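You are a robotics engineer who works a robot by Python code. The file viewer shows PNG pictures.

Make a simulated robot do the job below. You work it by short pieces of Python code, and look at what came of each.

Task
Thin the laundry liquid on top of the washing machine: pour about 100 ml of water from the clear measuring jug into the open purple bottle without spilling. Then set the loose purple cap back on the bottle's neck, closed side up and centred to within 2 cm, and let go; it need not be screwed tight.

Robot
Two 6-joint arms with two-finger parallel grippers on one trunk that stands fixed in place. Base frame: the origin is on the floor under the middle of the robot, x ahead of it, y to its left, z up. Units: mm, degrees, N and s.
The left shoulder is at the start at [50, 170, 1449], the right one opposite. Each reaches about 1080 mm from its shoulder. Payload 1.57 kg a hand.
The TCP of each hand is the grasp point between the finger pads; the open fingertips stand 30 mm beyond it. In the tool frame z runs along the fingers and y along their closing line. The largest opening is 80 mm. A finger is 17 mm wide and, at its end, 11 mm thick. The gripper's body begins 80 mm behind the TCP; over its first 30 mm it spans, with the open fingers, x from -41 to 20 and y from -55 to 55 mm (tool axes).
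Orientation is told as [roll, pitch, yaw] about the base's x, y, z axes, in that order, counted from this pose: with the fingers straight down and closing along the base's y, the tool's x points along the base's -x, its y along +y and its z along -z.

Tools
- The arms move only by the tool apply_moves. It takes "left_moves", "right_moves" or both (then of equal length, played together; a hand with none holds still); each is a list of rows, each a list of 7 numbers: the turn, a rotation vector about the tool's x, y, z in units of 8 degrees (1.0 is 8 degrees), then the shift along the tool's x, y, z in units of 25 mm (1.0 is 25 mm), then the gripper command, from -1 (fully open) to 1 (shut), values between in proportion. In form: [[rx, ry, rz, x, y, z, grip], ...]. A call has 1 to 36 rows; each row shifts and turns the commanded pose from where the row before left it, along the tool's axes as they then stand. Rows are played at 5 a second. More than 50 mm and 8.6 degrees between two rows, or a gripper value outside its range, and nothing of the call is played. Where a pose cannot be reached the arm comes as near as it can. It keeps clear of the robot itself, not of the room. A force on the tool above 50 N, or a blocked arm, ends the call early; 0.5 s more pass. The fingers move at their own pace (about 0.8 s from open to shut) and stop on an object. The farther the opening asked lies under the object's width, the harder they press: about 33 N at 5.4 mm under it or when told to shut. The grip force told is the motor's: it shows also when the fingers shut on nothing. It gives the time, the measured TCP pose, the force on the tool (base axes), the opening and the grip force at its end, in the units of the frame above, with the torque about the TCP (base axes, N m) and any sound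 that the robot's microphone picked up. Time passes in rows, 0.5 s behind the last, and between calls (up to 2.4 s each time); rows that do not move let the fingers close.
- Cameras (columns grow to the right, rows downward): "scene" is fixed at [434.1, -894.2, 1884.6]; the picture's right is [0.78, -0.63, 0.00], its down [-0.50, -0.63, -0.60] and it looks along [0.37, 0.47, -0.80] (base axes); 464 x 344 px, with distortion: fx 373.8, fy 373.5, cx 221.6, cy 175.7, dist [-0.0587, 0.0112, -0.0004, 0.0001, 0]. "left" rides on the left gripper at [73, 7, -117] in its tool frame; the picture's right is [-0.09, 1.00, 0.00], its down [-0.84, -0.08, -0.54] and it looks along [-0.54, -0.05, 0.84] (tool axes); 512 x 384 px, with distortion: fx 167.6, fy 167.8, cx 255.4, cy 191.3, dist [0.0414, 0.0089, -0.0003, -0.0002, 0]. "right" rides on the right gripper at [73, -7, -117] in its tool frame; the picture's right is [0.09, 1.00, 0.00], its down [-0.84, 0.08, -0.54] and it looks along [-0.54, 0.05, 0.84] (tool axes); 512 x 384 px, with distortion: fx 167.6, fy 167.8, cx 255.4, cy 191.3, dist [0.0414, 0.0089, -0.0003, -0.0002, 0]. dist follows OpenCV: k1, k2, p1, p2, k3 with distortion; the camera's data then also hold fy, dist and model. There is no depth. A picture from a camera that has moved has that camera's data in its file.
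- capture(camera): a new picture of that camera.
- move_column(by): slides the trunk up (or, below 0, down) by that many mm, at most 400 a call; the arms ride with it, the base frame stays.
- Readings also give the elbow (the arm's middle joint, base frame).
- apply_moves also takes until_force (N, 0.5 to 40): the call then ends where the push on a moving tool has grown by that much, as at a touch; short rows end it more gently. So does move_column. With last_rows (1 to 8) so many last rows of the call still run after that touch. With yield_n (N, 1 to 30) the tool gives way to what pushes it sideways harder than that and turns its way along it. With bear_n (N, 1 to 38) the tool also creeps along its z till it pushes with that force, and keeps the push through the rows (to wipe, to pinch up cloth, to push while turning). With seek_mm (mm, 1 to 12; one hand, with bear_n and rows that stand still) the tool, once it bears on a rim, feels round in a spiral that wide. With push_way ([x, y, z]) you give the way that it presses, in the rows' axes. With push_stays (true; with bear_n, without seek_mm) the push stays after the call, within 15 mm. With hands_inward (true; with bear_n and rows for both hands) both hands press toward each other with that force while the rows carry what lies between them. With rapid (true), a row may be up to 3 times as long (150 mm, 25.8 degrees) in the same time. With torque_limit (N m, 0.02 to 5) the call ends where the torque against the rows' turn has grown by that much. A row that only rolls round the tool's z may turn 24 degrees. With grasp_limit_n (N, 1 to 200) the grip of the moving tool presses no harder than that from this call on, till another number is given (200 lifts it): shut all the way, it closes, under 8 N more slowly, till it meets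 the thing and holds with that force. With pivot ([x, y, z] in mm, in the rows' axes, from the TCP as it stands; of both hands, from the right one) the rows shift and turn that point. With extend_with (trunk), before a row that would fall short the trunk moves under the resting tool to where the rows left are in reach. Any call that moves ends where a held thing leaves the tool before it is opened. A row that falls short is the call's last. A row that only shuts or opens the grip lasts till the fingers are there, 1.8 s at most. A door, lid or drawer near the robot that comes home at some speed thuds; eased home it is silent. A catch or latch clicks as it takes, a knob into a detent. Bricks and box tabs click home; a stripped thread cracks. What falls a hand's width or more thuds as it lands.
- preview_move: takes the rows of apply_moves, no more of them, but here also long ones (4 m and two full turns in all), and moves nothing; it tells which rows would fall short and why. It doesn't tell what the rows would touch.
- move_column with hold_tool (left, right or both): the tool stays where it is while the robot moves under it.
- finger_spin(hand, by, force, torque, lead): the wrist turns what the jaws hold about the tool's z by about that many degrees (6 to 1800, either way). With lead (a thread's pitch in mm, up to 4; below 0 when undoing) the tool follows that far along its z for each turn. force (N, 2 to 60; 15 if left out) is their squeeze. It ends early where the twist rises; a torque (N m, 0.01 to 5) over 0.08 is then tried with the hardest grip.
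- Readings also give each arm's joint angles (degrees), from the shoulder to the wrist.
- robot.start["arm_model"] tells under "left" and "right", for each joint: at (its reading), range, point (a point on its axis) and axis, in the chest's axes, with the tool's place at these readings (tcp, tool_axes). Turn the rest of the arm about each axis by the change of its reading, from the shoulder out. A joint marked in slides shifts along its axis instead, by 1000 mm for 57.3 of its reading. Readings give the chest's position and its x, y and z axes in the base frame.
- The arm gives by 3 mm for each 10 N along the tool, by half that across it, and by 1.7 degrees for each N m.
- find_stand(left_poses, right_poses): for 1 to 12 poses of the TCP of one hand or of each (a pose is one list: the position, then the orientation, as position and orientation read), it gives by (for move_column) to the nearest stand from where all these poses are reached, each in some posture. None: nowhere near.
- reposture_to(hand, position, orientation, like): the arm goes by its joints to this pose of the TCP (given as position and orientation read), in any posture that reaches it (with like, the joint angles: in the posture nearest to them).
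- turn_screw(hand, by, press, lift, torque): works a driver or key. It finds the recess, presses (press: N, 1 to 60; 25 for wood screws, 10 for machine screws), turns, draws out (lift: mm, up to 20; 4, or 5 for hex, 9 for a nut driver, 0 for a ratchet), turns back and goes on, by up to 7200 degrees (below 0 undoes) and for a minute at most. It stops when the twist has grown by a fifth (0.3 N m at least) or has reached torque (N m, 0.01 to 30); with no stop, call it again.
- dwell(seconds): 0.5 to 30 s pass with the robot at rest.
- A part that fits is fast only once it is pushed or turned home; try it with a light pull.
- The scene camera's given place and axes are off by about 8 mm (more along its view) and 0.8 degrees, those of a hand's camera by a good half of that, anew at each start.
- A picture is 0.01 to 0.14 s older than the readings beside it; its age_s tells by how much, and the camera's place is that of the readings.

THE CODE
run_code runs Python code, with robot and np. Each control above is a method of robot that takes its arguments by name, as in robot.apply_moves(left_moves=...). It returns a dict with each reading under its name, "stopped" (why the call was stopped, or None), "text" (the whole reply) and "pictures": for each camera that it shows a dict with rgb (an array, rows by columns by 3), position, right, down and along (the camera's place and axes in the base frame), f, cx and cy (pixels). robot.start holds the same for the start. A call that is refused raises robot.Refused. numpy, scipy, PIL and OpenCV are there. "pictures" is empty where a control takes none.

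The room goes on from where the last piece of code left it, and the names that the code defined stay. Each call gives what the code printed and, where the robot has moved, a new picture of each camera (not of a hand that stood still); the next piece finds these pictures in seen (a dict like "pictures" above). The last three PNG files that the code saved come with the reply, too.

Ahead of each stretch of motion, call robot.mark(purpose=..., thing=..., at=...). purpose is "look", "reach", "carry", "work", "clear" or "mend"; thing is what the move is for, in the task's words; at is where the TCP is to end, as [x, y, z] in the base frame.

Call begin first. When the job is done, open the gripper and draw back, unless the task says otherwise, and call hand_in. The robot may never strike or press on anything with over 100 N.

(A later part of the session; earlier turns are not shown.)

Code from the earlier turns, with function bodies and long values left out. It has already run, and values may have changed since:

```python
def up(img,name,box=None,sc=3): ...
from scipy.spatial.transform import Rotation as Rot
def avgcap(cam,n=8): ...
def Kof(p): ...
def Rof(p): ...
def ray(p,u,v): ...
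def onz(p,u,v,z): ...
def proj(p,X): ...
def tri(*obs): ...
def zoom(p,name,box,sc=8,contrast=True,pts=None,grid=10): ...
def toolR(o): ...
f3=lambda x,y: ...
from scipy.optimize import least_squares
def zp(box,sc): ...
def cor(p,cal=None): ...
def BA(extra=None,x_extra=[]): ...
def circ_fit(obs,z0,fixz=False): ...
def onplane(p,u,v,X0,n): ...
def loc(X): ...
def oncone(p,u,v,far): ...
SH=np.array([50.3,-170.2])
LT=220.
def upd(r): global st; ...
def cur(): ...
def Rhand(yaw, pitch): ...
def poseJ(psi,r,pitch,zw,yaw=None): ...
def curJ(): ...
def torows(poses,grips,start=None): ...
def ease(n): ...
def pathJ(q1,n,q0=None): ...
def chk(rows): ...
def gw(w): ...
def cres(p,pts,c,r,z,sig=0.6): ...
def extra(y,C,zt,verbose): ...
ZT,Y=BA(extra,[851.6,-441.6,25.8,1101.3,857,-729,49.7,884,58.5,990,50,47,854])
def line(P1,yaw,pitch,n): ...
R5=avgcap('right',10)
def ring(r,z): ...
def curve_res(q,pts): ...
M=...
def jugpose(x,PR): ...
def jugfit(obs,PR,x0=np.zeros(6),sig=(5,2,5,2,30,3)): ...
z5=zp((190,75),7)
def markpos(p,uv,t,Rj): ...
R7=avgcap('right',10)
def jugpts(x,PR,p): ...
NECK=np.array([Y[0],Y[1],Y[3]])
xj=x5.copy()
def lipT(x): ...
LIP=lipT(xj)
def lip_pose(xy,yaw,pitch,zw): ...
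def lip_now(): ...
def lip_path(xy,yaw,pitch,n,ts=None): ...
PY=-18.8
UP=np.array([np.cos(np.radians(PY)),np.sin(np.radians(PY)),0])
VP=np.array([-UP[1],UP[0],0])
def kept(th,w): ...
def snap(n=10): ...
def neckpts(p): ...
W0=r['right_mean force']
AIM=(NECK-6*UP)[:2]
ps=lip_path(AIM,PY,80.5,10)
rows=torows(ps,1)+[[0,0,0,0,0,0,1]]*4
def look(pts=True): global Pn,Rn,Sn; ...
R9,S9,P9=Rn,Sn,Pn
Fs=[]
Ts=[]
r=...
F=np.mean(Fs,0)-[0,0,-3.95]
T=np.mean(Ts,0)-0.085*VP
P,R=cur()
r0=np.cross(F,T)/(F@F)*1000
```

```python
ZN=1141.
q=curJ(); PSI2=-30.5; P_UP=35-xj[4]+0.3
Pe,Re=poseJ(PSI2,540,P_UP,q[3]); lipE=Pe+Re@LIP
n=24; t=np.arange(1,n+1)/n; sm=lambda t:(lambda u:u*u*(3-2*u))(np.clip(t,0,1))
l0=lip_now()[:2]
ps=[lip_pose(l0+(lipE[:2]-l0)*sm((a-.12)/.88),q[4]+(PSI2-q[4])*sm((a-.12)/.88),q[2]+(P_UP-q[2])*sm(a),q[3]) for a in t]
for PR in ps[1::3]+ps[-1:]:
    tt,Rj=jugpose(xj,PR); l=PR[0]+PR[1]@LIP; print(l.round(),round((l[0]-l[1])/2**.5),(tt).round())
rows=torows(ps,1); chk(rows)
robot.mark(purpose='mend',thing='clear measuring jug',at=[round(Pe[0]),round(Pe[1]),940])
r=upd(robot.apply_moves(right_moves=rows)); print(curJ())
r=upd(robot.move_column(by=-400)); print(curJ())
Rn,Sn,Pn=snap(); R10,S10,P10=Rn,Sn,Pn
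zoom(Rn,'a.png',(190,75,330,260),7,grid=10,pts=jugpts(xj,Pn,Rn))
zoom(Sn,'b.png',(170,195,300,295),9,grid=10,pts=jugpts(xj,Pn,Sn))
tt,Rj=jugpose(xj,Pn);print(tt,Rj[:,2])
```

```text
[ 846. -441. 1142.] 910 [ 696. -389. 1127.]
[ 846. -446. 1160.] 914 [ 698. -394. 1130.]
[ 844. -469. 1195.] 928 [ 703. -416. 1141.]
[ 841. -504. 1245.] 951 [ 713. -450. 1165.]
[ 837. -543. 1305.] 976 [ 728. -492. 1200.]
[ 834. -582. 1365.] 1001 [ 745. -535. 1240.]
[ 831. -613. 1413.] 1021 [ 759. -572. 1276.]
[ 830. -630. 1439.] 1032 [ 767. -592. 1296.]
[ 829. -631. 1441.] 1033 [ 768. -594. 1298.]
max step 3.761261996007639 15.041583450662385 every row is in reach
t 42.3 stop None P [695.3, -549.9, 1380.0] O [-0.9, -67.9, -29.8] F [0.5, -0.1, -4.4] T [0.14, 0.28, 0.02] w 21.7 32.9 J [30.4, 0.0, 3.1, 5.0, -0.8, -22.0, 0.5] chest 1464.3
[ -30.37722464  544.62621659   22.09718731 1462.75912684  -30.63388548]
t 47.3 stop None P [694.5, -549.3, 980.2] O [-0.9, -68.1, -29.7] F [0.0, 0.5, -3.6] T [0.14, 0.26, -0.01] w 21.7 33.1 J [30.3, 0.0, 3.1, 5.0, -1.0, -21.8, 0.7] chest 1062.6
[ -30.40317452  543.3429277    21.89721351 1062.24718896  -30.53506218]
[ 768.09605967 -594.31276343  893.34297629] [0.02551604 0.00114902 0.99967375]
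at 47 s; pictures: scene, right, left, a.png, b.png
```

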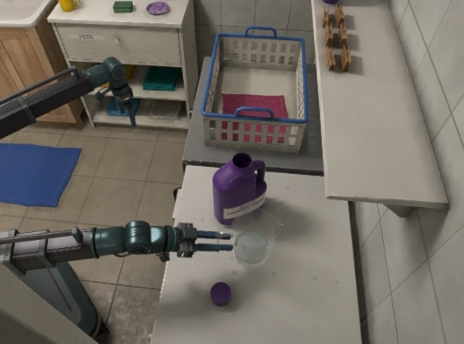

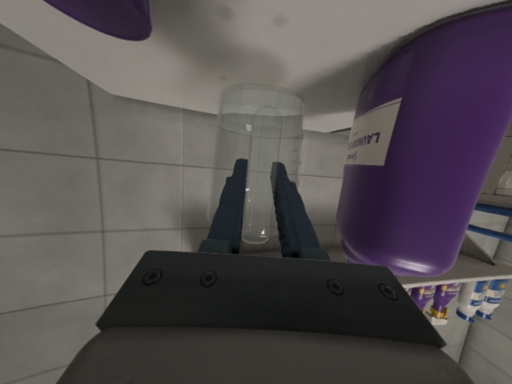

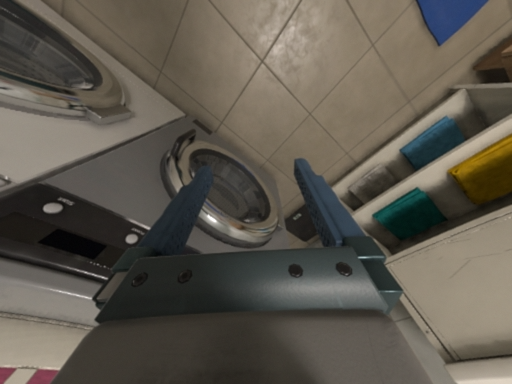

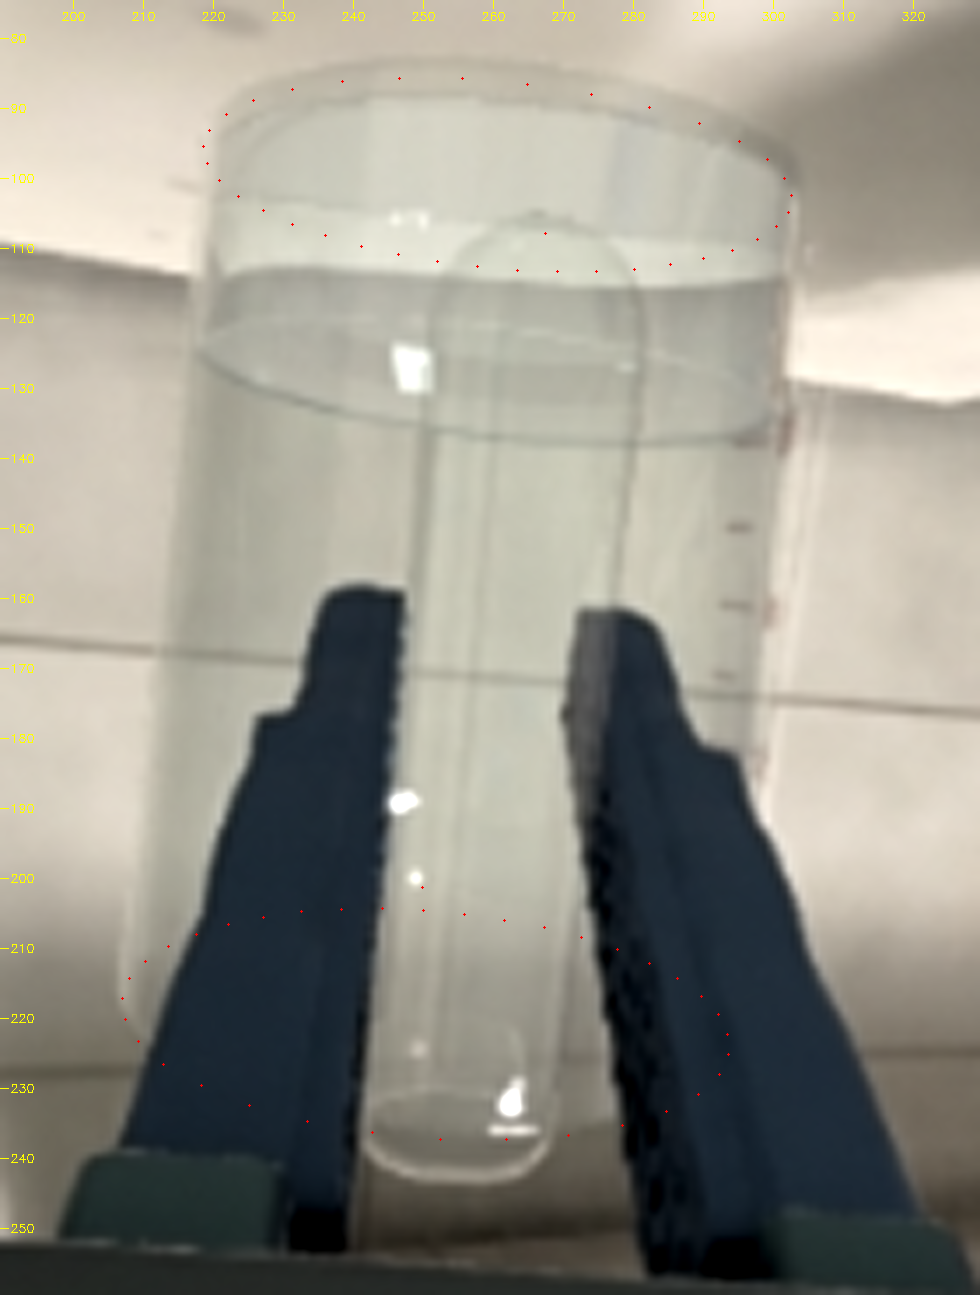

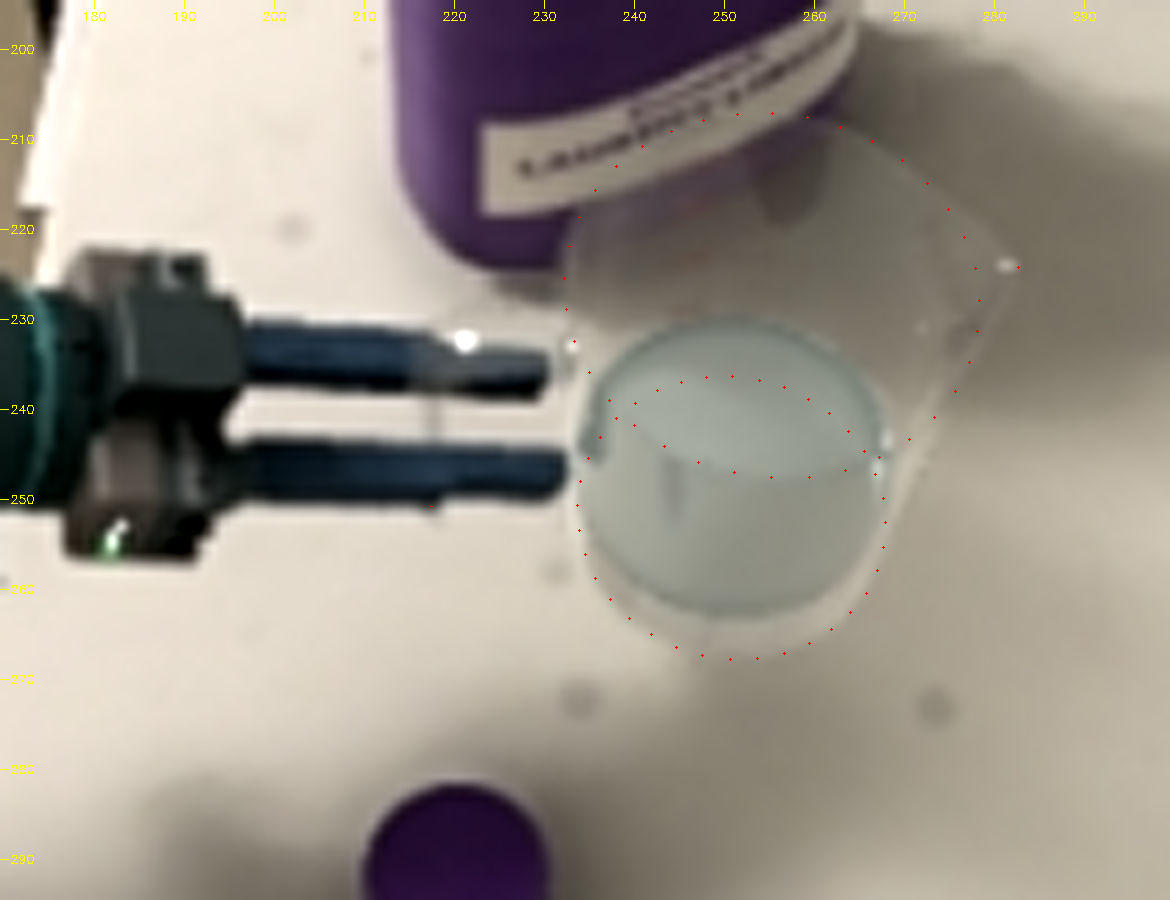

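```python
r=upd(robot.move_column(by=-47,until_force=4)); print(curJ()); print(jugpose(xj,cur())[0])
```

```text
t 50.8 stop the force on the tool changed by as much as was asked; the commanded pose is now the measured one P [694.8, -548.1, 938.2] O [-0.6, -68.8, -29.9] F [0.2, 0.7, -1.5] T [0.07, 0.12, 0.0] w 21.7 33.0 J [30.3, 0.0, 3.1, 4.9, -0.9, -21.1, 0.7] chest 1018.2
[ -30.32507921  542.00839821   21.19880231 1017.75304324  -30.45939695]
[ 769.45610838 -593.39060208  852.39849486]
at 51 s; pictures: scene, right, left
```

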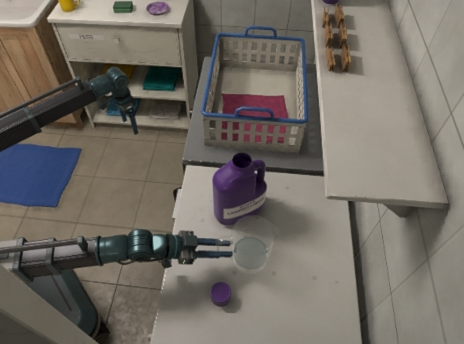

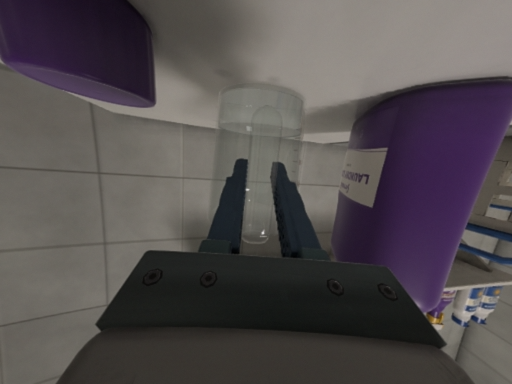

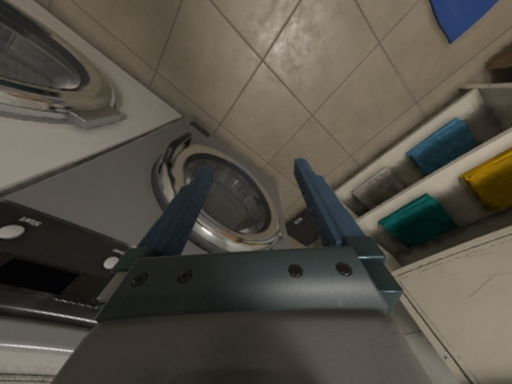

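```python
q=curJ(); P,R=cur()
ps=[(P,R)]*3+pathJ([q[0],q[1]-14,q[2],q[3],q[4]],4)
rows=torows(ps,gw(48))
robot.mark(purpose='mend',thing='clear measuring jug',at=[688,-545,924])
r=upd(robot.apply_moves(right_moves=rows))
R11,S11,P11=snap()
r=upd(robot.move_column(by=110)); print(curJ())
R12,S12,P12=snap()
zoom(R11,'a.png',(190,75,330,260),7,grid=10)
zoom(S11,'b.png',(200,200,300,290),11,grid=10)
zoom(R12,'c.png',(190,10,340,190),7,grid=10)
```

```text
t 53.2 stop None P [681.0, -539.9, 938.2] O [-0.8, -68.9, -29.9] F [0.6, -0.2, 0.4] T [0.0, 0.04, 0.0] w 47.8 0.0 J [30.3, 0.0, 2.7, 4.5, -1.0, -21.0, 0.8] chest 1018.2
t 55.0 stop None P [681.3, -540.8, 1048.6] O [-0.4, -68.8, -30.3] F [0.2, 0.6, -0.3] T [-0.05, -0.02, -0.01] w 47.8 0.0 J [30.4, 0.0, 2.7, 4.5, -0.6, -21.1, 0.5] chest 1129.1
[ -30.30887526  526.67429829   21.19946769 1128.15546666  -30.67293031]
at 55 s; pictures: scene, right, left, a.png, b.png, c.png
```

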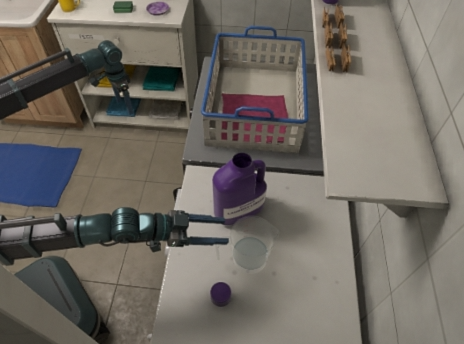

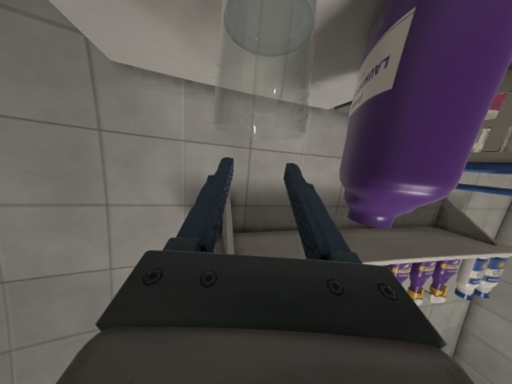

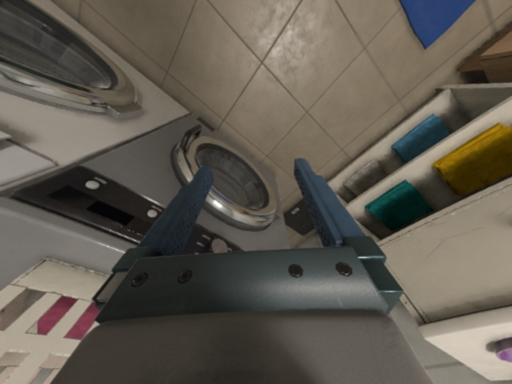

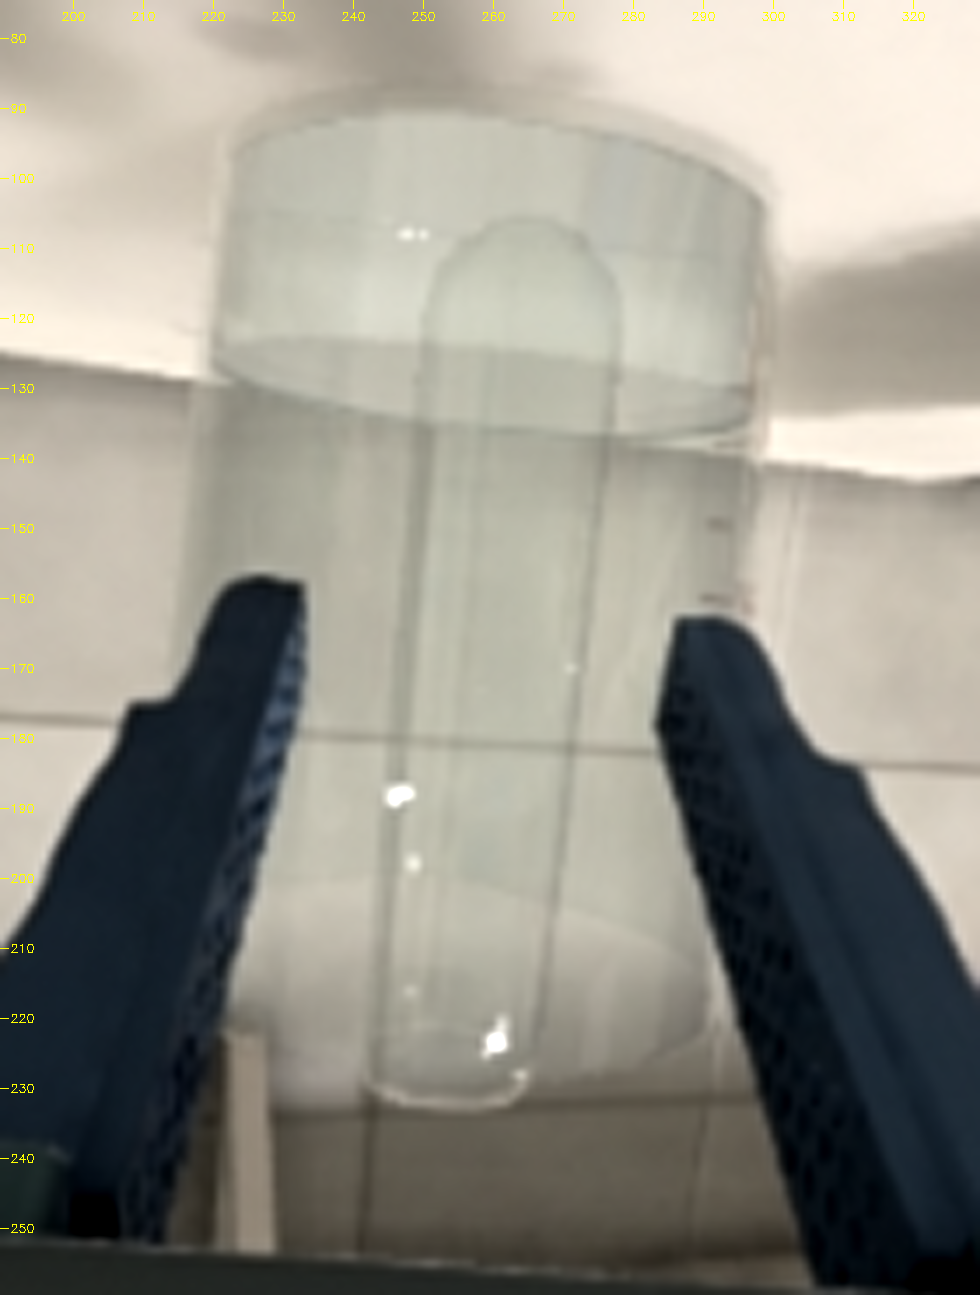

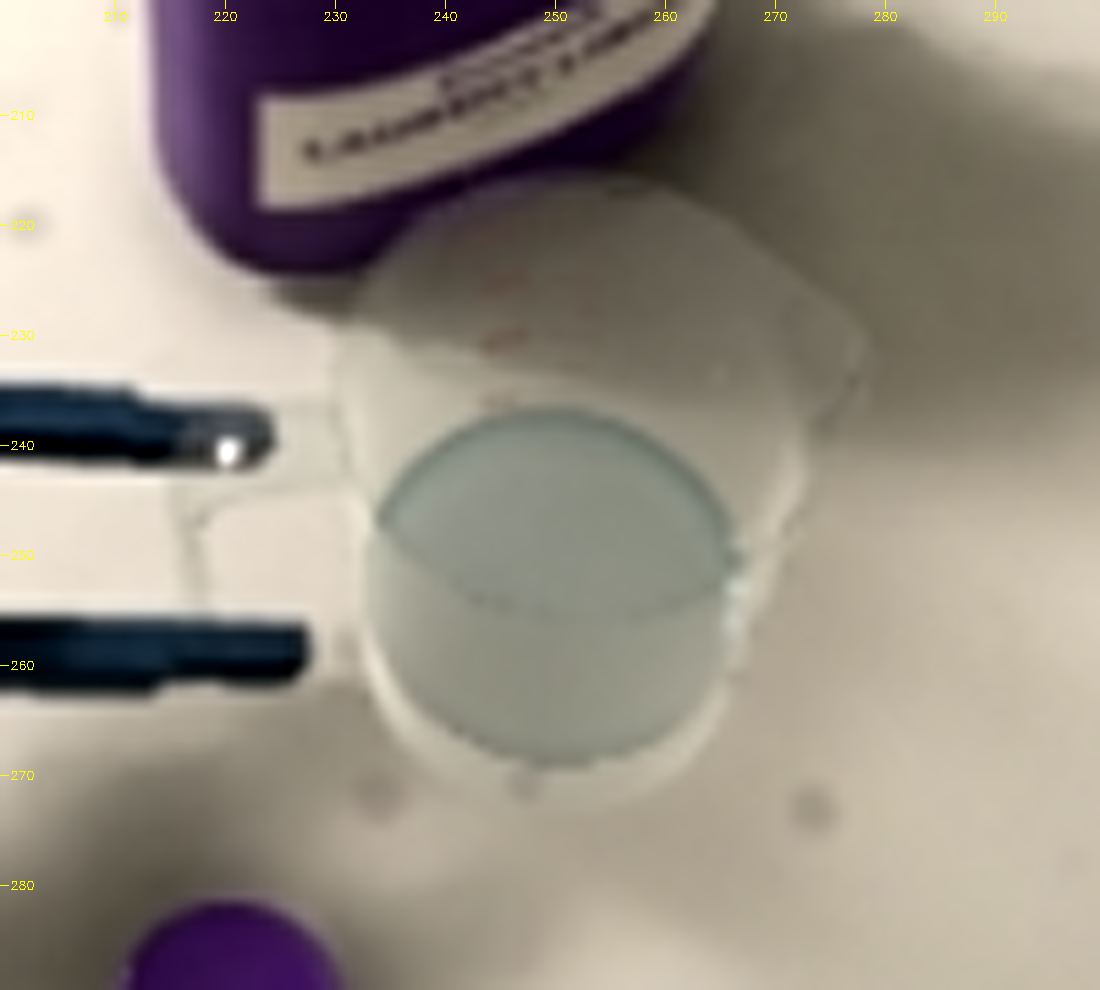

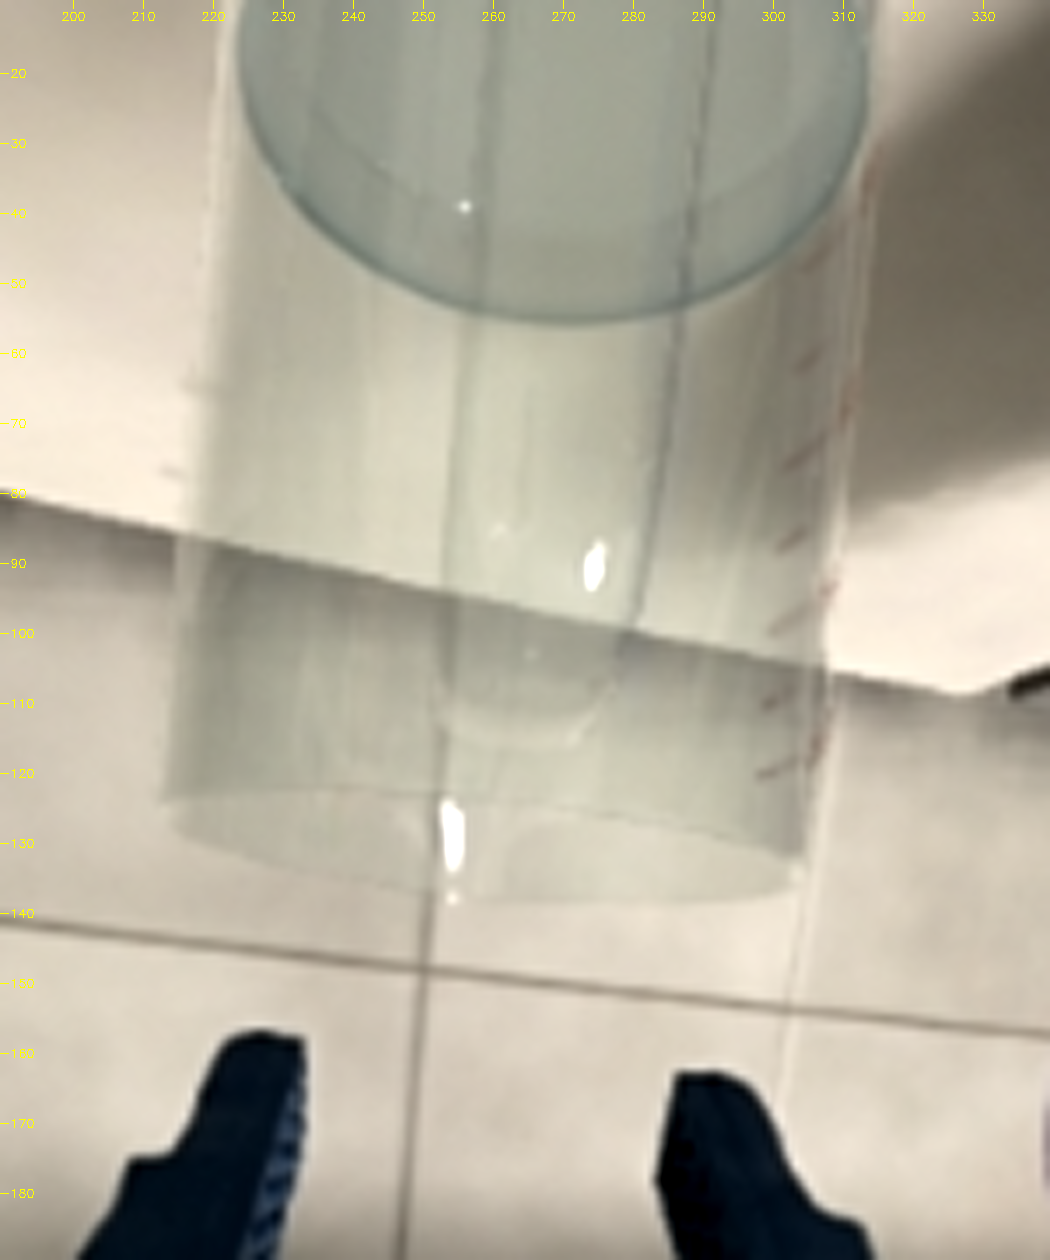

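```python
z11=zp((200,200),11); z12=zp((190,10),7)
o11=[(R11,'base',[z5(*a) for a in [(250,118),(330,90),(460,78),(600,93),(690,122),(750,160)]]),
(R11,'floor',[z5(*a) for a in [(240,148),(320,119),(460,111),(600,131),(700,163),(755,197)]]),
(R11,'wat',[z5(*a) for a in [(215,360),(300,338),(450,342),(600,357),(700,378),(720,433),(600,436),(450,423),(300,402)]]),
(R12,'wat',[z12(*a) for a in [(237,60),(280,180),(380,275),(480,314),(580,326),(700,300),(800,238),(868,100)]]),
(S11,'wat',[z11(*a) for a in [(378,518),(450,437),(550,406),(660,443),(735,545),(700,700),(560,770),(430,725),(368,620)]]),
(R11,'rim',[z5(*a) for a in [(300,887),(520,890),(620,920),(690,965),(670,1052),(580,1080)]]),
(R12,'rim',[z12(*a) for a in [(165,808),(300,789),(520,799),(700,826),(800,870),(700,902),(540,903),(300,868)]]),
(S11,'rim',[z11(*a) for a in [(337,400),(378,520),(480,598),(580,621),(680,606),(795,490),(700,210),(570,170),(440,207),(360,295)]]),
(S11,'spout',z11(870,345)),(R11,'hend',z5(527,215))]
def standfit(obs,x0,wz=34.5):
    def res(x,v=False):
        t=np.r_[x[:2],ZT];Rj=Rot.from_euler('z',x[2],degrees=True).as_matrix();r=[]
        M['wat']=ring(47.5+(x[3]-3.4)*.07,x[3])
        for p,k,pts in obs:
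            q=proj(cor(p),t+np.atleast_2d(M[k])@Rj.T)
            e=curve_res(q,np.array(pts)) if len(q)>1 else list(q[0]-pts)
            if v: print(p['cam'],k,np.round(e,1))
            r+=e
        return np.array(r)
    x=least_squares(res,np.r_[x0,wz]).x;res(x,True);print(x.round(1));return x
xs=standfit(o11,[769,-593,-31])
TJ=np.r_[xs[:2],ZT];RJ=Rot.from_euler('z',xs[2],degrees=True).as_matrix()
inj=lambda X:(RJ.T@(X-TJ)).round(1)
for a in [(422,340),(622,340),(393,700),(582,700),(372,1020),(540,1020)]: print('R11',inj(onplane(cor(R11),*z5(*a),TJ+RJ@[-96,0,0],RJ[:,0])))
for a in [(475,100),(705,100),(442,550),(645,550)]: print('R12',inj(onplane(cor(R12),*z12(*a),TJ+RJ@[-96,0,0],RJ[:,0])))
for a in [(167,490),(180,600),(197,530),(207,600)]: print('S',[inj(onplane(cor(S11),*z11(*a),TJ+RJ@[0,w,0],RJ[:,1])) for w in (0,-8)])
print('TCP',inj(P11[0]),inj(cur()[0]))
```

```text
right base [-0.8 -1.1 -0.4 -0.1 -0.5 -1.3]
right floor [ 0.6 -0.6 -0.6 -1.  -1.1 -0.9]
right wat [ 0.3 -0.2 -0.2  0.3  0.4  0.5  0.1 -0.1  0.6]
right wat [ 0.2 -0.1  0.1 -0.1  0.  -0.4 -0.1  0.3]
scene wat [ 0.2  0.2  0.5  0.  -0.5 -0.6  0.6  0.9  0.4]
right rim [ 1.  -0.5 -0.1  0.9 -0.4 -1.5]
right rim [-0.2  0.   0.6  1.   0.3 -0.2  0.3 -0.2]
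scene rim [ 0.3  0.8  0.6  0.4  0.3 -1.3 -0.2  0.6  0.5  0.3]
scene spout [0.4 0.7]
right hend [-0. -1.]
[ 768.3 -592.4  -30.3   34.7]
R11 [-96.  -10.5  43.4]
R11 [-96.   11.4  41.2]
R11 [-96.  -10.4  83. ]
R11 [-96.   11.7  80.9]
R11 [-96.   -9.7 122.8]
R11 [-96.   11.1 121. ]
R12 [-96.  -10.1  91.2]
R12 [-96.   11.9  88.9]
R12 [-96.   -9.8 128.6]
R12 [-96.   11.4 126.5]
S [array([-101.5,   -0. ,  122.7]), array([-102.3,   -8. ,  139.4])]
S [array([-99.4,   0. ,  58. ]), array([-100.3,   -8. ,   75.9])]
S [array([-94.5,  -0. ,  97.9]), array([-95.5,  -8. , 115.1])]
S [array([-92.5,  -0. ,  55.6]), array([-93.5,  -8. ,  73.6])]
TCP [-101.8    1.3   88.9] [-101.1    0.7  199.3]
at 55 s; pictures: none, as the robot has not moved
```

```python
P0=68.; q=curJ(); P,R=cur(); Gt=TJ+RJ@[-94,.6,0]
ps=[]
for a in ease(12):
    Rr=Rhand(q[4]+(xs[2]-q[4])*a,q[2]+(P0-q[2])*a); xy=P[:2]+(Gt[:2]-P[:2])*a*a
    ps.append((np.r_[xy,q[3]+LT*Rr[2,2]],Rr))
rows=torows(ps,gw(48))+[[0,0,0,0,0,0,1]]*2; chk(rows)
robot.mark(purpose='mend',thing='clear measuring jug',at=ps[-1][0].round().tolist())
r=upd(robot.apply_moves(right_moves=rows)); print(curJ(),inj(cur()[0]))
R13,S13,P13=snap(); Q13=curJ()
def ptsT(t,Rj,p): return proj(cor(p),t+np.vstack([M['base'][::5],M['rim'][::5],M['spout'],M['hend']])@Rj.T)
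zoom(R13,'a.png',(170,100,350,270),6,grid=10,pts=ptsT(TJ,RJ,R13))
zoom(S13,'b.png',(180,190,300,290),10,grid=10,pts=ptsT(TJ,RJ,S13))
```

```text
max step 5.796130255174816 16.981803938050223 every row is in reach
t 58.8 stop None P [687.7, -544.5, 923.0] O [0.0, -22.1, -30.1] F [0.5, 0.3, -0.1] T [-0.02, -0.02, 0.08] w 21.6 32.7 J [30.6, 0.0, 6.4, 8.2, 0.4, -67.9, -0.6] chest 1129.1
[ -30.46339851  656.4068492    67.9        1126.83629879  -30.1       ] [-93.7   0.8  73.7]
at 59 s; pictures: scene, right, a.png, b.png
```

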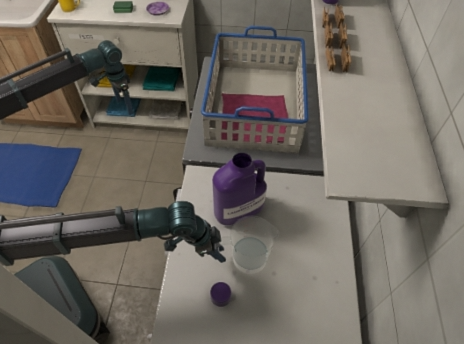

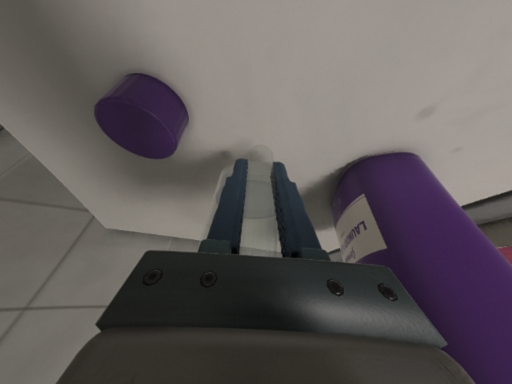

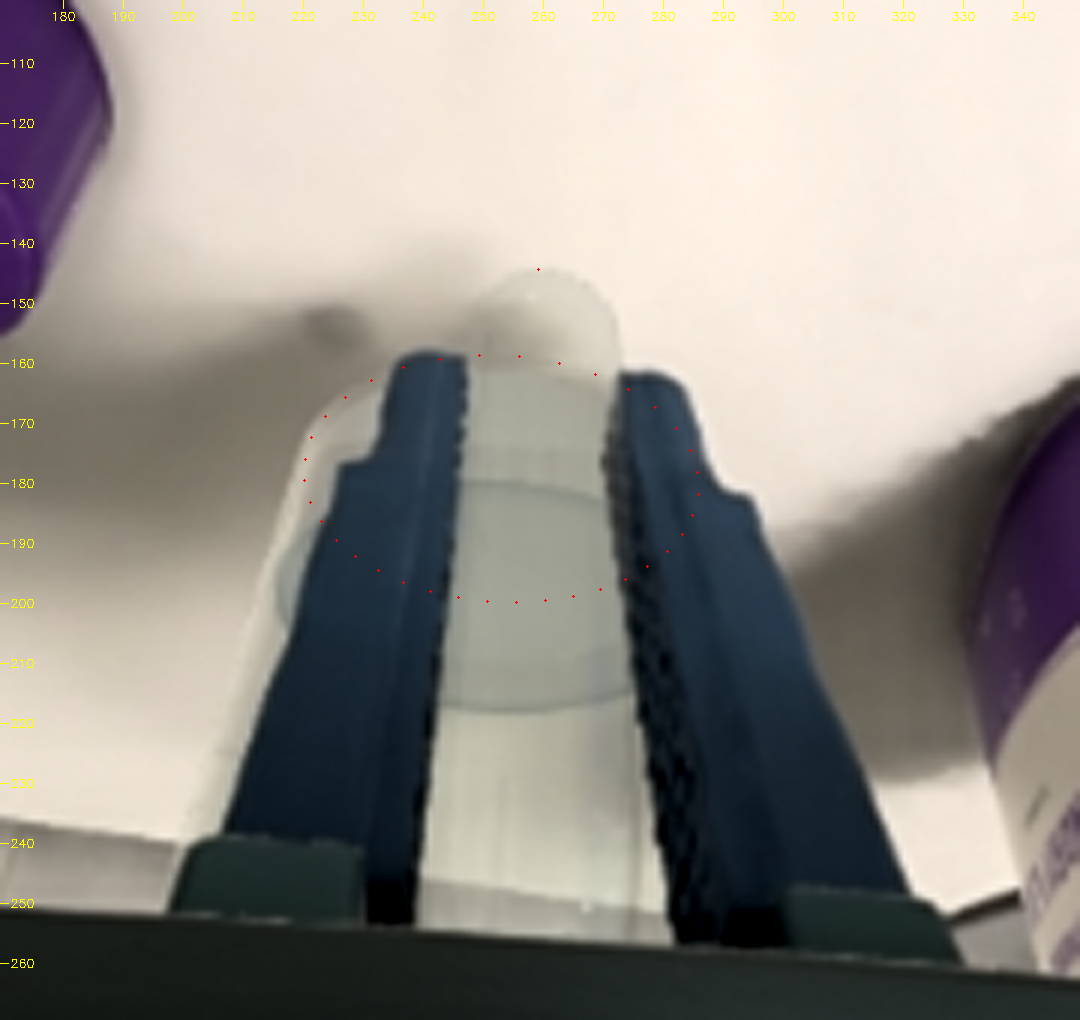

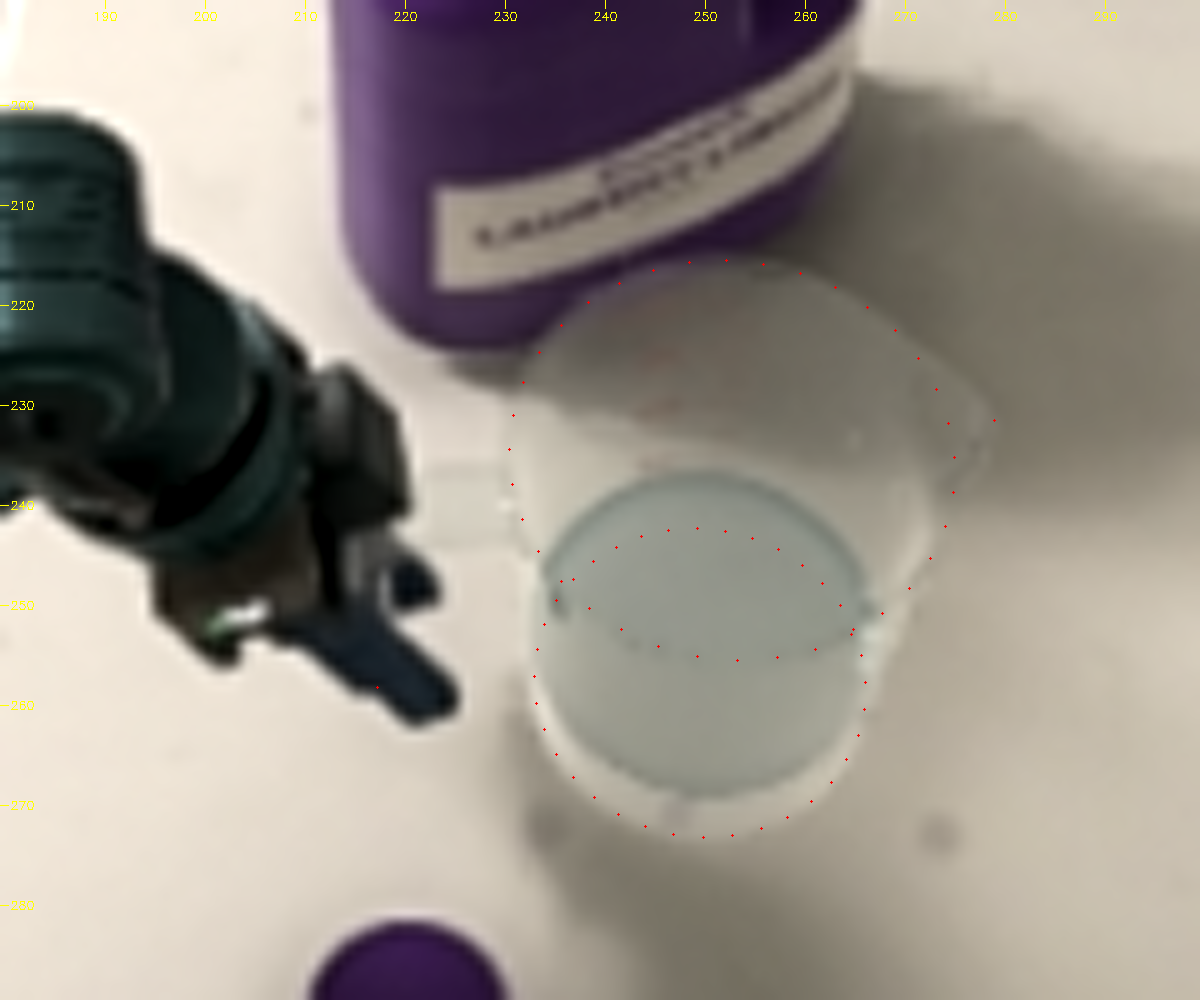

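```python
R_TJ0=Rhand(0,68).T; T_TJ0=R_TJ0@np.array([94,-.6,-74.3]); M['spout']=np.array([70.5,0,144.]); xj=np.zeros(6); LIP=lipT(xj)
robot.mark(purpose='carry',thing='clear measuring jug',at=[688,-545,1230])
r=upd(robot.move_column(by=307)); print(curJ())
R14,S14,P14=snap()
zoom(R14,'a.png',(170,100,350,270),6,grid=10,pts=jugpts(xj,P14,R14))
zoom(S14,'b.png',(170,120,310,240),9,grid=10,pts=jugpts(xj,P14,S14))
PY=95.; UP=np.array([np.cos(np.radians(PY)),np.sin(np.radians(PY)),0]); VP=np.array([-UP[1],UP[0],0])
AIM=(NECK-3*UP)[:2]
def toJ(PR):
    P,R=PR; W=P-LT*R[:,2]; d=W[:2]-SH
    yaw=np.degrees(np.arctan2(-R[0,1],R[1,1])); u=np.array([np.cos(np.radians(yaw)),np.sin(np.radians(yaw)),0])
    return np.array([np.degrees(np.arctan2(d[1],d[0])),np.linalg.norm(d),np.degrees(np.arctan2(-R[2,2],R[:,2]@u)),W[2],yaw])
JP=np.vstack([ring(49.6+z*9/145,z)[::6] for z in np.linspace(0,145,15)]+[M['spout'],[-101,0,29],[-101,0,135]])
HP=np.array([[x,y,z] for x in(-45,25) for y in(-70,70) for z in(-80,-130)]+[[90,y,z] for y in(-22,10) for z in(-100,-140)]+[[0,22,30],[0,-22,30]],float)
def clear(PR):
    t,Rj=jugpose(xj,PR); X=np.vstack([t+JP@Rj.T,PR[0]+HP@PR[1].T])
    dn=np.hypot(np.maximum(np.linalg.norm(X[:,:2]-NECK[:2],axis=1)-26,0),np.maximum(X[:,2]-ZN,0)).min()
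    db=np.linalg.norm(np.maximum(np.c_[np.abs(X[:,0]-851)-88,np.abs(X[:,1]+448)-55,X[:,2]-1095],0),axis=1).min()
    a=(X[:,0]+X[:,1])/2**.5;b=(X[:,0]-X[:,1])/2**.5
    ds=np.linalg.norm(np.maximum(np.c_[50-a,1078-b,np.abs(X[:,2]-1310)-12],0),axis=1).min()
    return round(dn),round(db),round(ds)
q=curJ(); qe=toJ(lip_pose(AIM,PY,68+55,q[3])); print(qe)
n=30; ps=[]
for a in np.arange(1,n+1)/n:
    ps.append(poseJ(q[0]+(qe[0]-q[0])*sm((a-.25)/.75),q[1]+(qe[1]-q[1])*sm(a),q[2]+(qe[2]-q[2])*sm((a-.15)/.85),q[3],q[4]+(qe[4]-q[4])*sm(a/.92)))
for PR in ps[1::2]: print((PR[0]+PR[1]@LIP).round(),jugpose(xj,PR)[0].round(),clear(PR))
rows=torows(ps,1); chk(rows)
print(robot.preview_move(right_moves=torows(ps[1::2]+[lip_pose(AIM,PY,68+th,q[3]) for th in(60,65,70,75,80)],1))['text'])
```

```text
t 62.8 stop None P [688.9, -545.6, 1230.3] O [0.0, -21.8, -30.1] F [0.4, 0.1, -4.5] T [0.2, 0.3, 0.03] w 21.6 33.0 J [30.5, 0.0, 6.4, 8.2, 0.2, -67.9, -0.3] chest 1436.4
[ -30.49234659  659.06735637   68.2        1434.56688191  -30.1       ]
[ -20.98272676  860.1377955   123.         1434.56688191   95.        ]
[ 837. -623. 1299.] [ 775. -589. 1156.] (90, 71, 45)
[ 853. -606. 1299.] [ 788. -579. 1156.] (75, 66, 46)
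[ 873. -579. 1297.] [ 803. -560. 1154.] (52, 60, 51)
[ 887. -542. 1287.] [ 810. -536. 1147.] (26, 51, 63)
[ 893. -499. 1272.] [ 807. -510. 1137.] (4, 37, 81)
[ 887. -456. 1253.] [ 795. -490. 1126.] (0, 21, 105)
[ 871. -420. 1233.] [ 780. -482. 1116.] (0, 7, 124)
[ 851. -399. 1213.] [ 768. -488. 1109.] (0, 0, 117)
[ 832. -392. 1195.] [ 766. -507. 1105.] (3, 0, 96)
[ 821. -398. 1180.] [ 776. -533. 1106.] (3, 0, 74)
[ 819. -411. 1169.] [ 798. -558. 1110.] (4, 3, 54)
[ 826. -425. 1162.] [ 824. -578. 1116.] (5, 15, 38)
[ 837. -437. 1158.] [ 848. -593. 1123.] (8, 25, 27)
[ 847. -444. 1156.] [ 861. -601. 1128.] (11, 32, 21)
[ 851. -447. 1155.] [ 865. -604. 1130.] (13, 34, 19)
max step 7.441301656856882 16.56709332193766 every row is in reach
every row is in reach
at 63 s; pictures: scene, right, left, a.png, b.png
```

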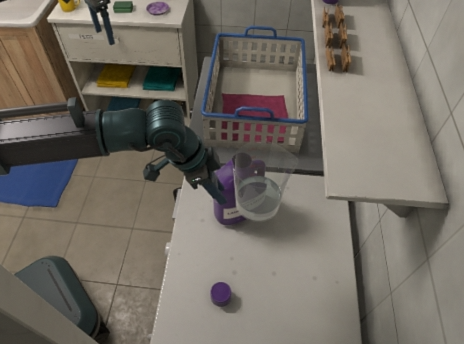

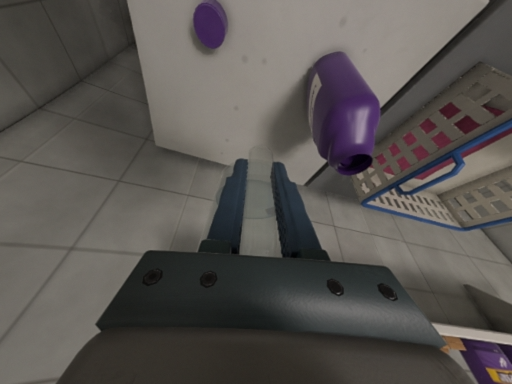

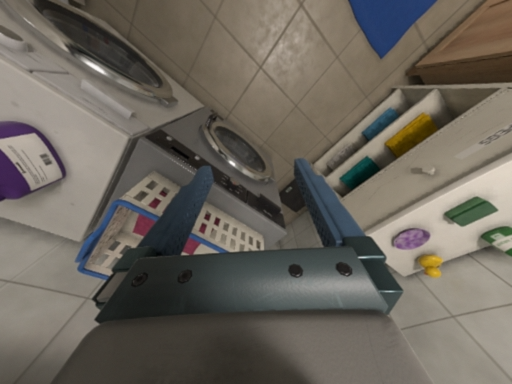

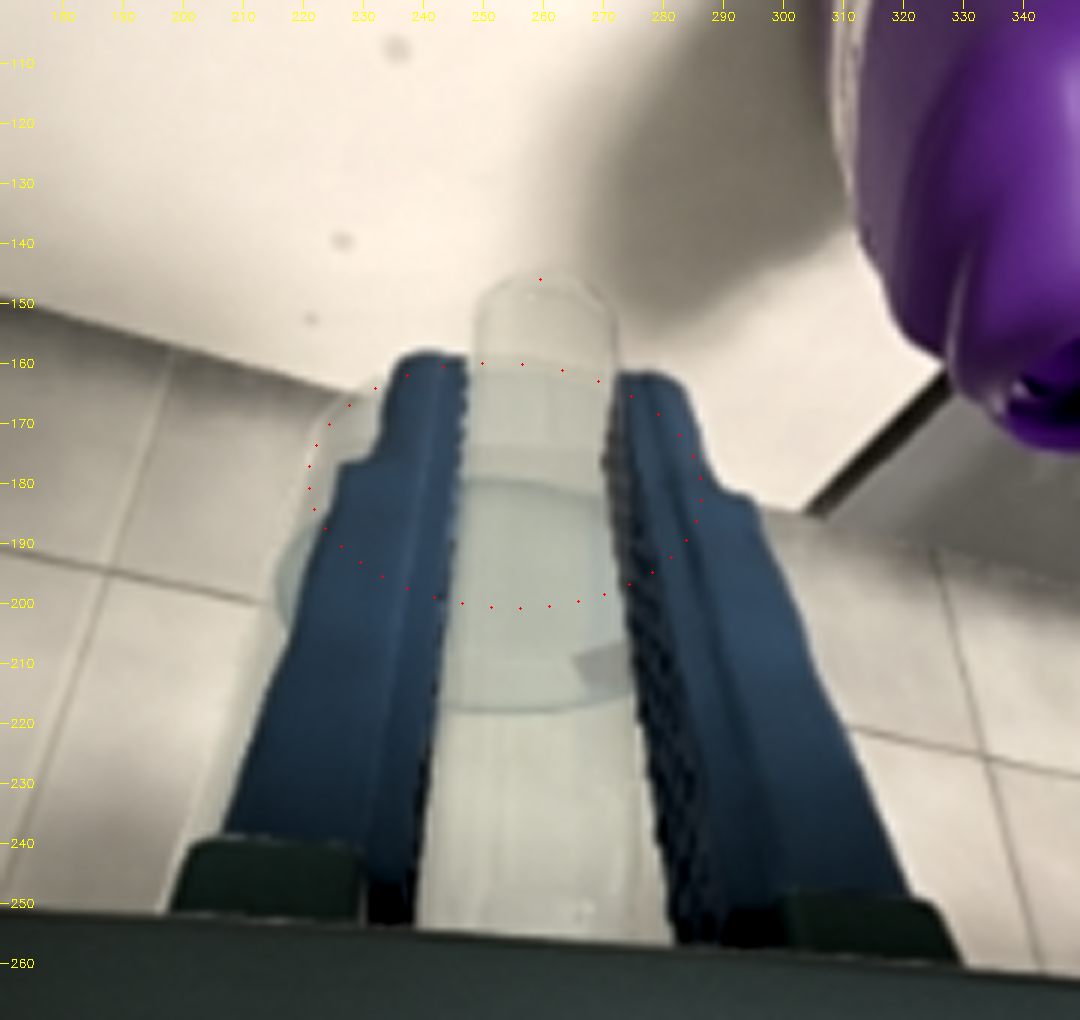

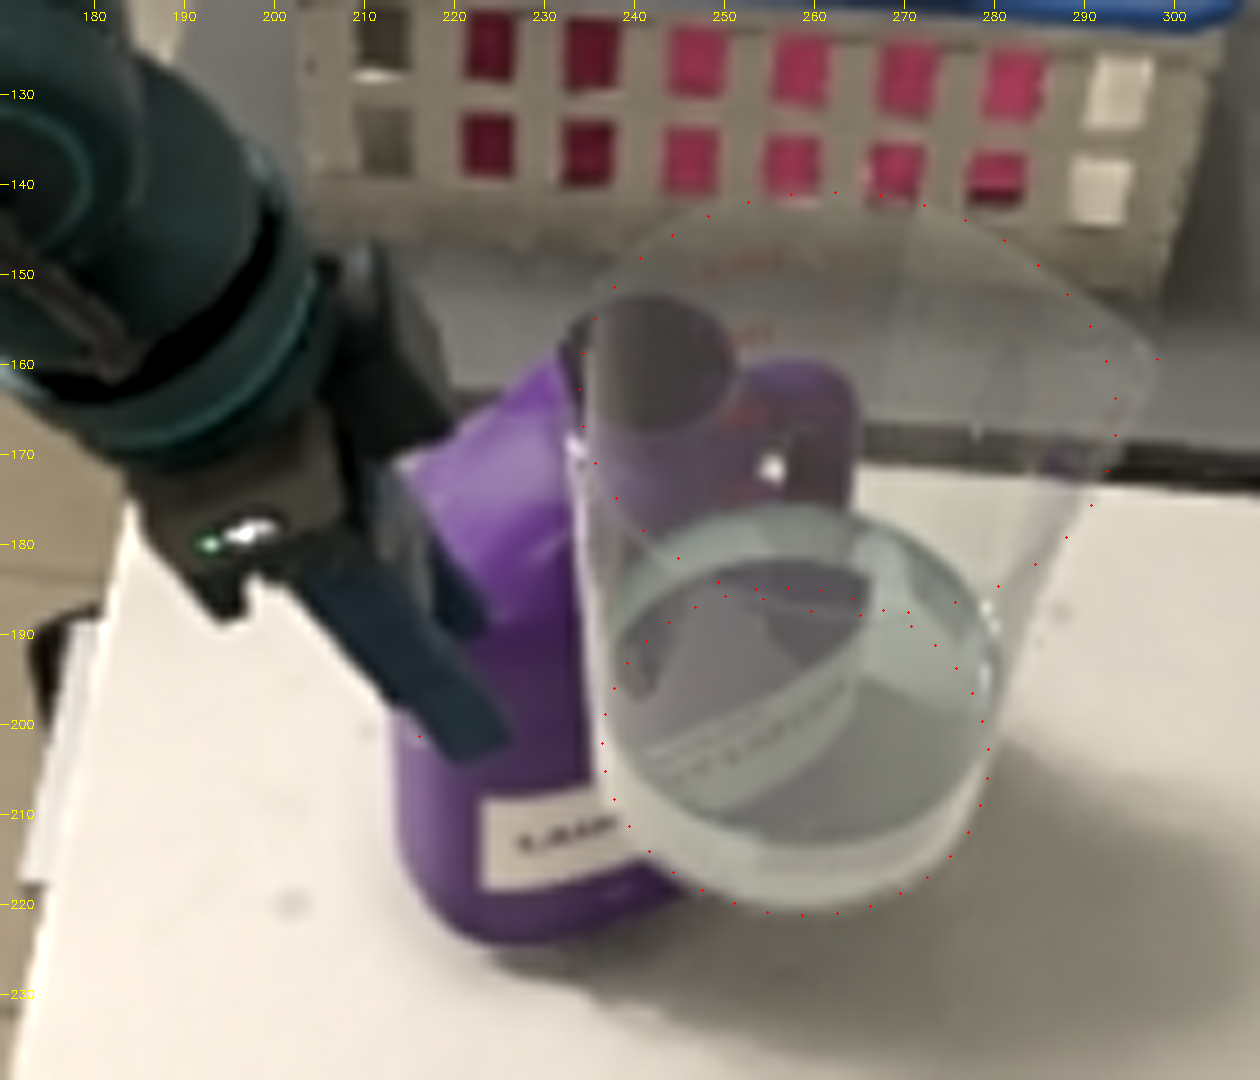

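```python
PY=85.; UP=np.array([np.cos(np.radians(PY)),np.sin(np.radians(PY)),0]); VP=np.array([-UP[1],UP[0],0])
AIM=(NECK-3*UP)[:2]
def base_pose(xy,yaw,pitch,zw):
    R=Rhand(yaw,pitch); o=jugpose(xj,(np.zeros(3),R))[0]; return np.r_[np.array(xy)-o[:2],zw+LT*R[2,2]],R
q=curJ(); PRe=lip_pose(AIM-8*UP[:2],PY,68+55,q[3]); b0=jugpose(xj,cur())[0][:2]; b1=jugpose(xj,PRe)[0][:2]; print(b0,b1)
n=30; ps=[base_pose(b0+(b1-b0)*sm((a-.2)/.8),q[4]+(PY-q[4])*sm(a),q[2]+(123-q[2])*sm((a-.1)/.9),q[3]) for a in np.arange(1,n+1)/n]
for PR in ps[1::2]: print((PR[0]+PR[1]@LIP).round(),jugpose(xj,PR)[0].round(),clear(PR),toJ(PR).round())
rows=torows(ps,1); chk(rows)
pp=[lip_pose(AIM,PY,68+th,q[3]) for th in(60,65,70,75,80)]
print([(clear(PR),(PR[0]+PR[1]@LIP)[2].round()) for PR in pp])
print(robot.preview_move(right_moves=torows(ps[1::2]+pp,1))['text'])
zoom(R14,'a.png',(310,125,390,185),12,grid=10,pts=neckpts(R14))
```

```text
[ 769.69844994 -593.13074342] [ 836.21667164 -612.40599283]
[ 832. -627. 1299.] [ 770. -593. 1156.] (96, 73, 46) [ -31.  659.   68. 1435.  -29.]
[ 835. -623. 1298.] [ 770. -593. 1155.] (96, 73, 47) [ -32.  661.   68. 1435.  -25.]
[ 842. -617. 1291.] [ 770. -593. 1150.] (95, 69, 47) [ -33.  673.   70. 1435.  -18.]
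[ 853. -608. 1279.] [ 771. -594. 1142.] (94, 62, 47) [ -35.  696.   73. 1435.  -10.]
[ 868. -595. 1262.] [ 775. -595. 1131.] (91, 55, 46) [ -35.  730.   77. 1435.   -0.]
[ 882. -577. 1243.] [ 780. -596. 1121.] (86, 49, 50) [ -35.  770.   82. 1435.   10.]
[ 894. -555. 1224.] [ 787. -598. 1113.] (77, 47, 43) [ -34.  810.   88. 1435.   22.]
[ 901. -531. 1205.] [ 795. -600. 1107.] (66, 47, 25) [ -32.  844.   94. 1435.   33.]
[ 900. -507. 1189.] [ 803. -603. 1105.] (52, 44, 15) [ -30.  867.  100. 1435.   44.]
[ 894. -487. 1177.] [ 811. -605. 1107.] (39, 40, 3) [ -28.  879.  106. 1435.   55.]
[ 883. -472. 1167.] [ 819. -607. 1111.] (29, 37, 0) [ -26.  881.  111. 1435.   65.]
[ 871. -462. 1161.] [ 826. -609. 1117.] (20, 36, 4) [ -24.  876.  116. 1435.   73.]
[ 860. -457. 1158.] [ 831. -611. 1124.] (17, 37, 12) [ -23.  867.  120. 1435.   79.]
[ 853. -455. 1156.] [ 835. -612. 1129.] (15, 37, 19) [ -22.  860.  122. 1435.   84.]
[ 850. -455. 1155.] [ 836. -612. 1130.] (14, 38, 21) [ -22.  857.  123. 1435.   85.]
max step 6.494079233939948 11.96807584136779 right hand would fall short: row 20 (row 20: joint 2, 3 at its end (1 is at the shoulder); short by 7.0 mm and 3.0 degrees; another posture of the arm reaches the last pose; with extend_with the robot looks for a place from which the rows are in reach)
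[((13, 39, 39), np.float64(1154.0)), ((13, 46, 53), np.float64(1154.0)), ((16, 55, 57), np.float64(1157.0)), ((20, 66, 60), np.float64(1161.0)), ((27, 73, 58), np.float64(1168.0))]
right hand would fall short: row 10, 11, 12 (row 10: joint 2, 3 at its end (1 is at the shoulder); short by 7.0 mm and 3.0 degrees; another posture of the arm reaches the last pose; with extend_with the robot looks for a place from which the rows are in reach)
at 63 s; pictures: scene, a.png
```

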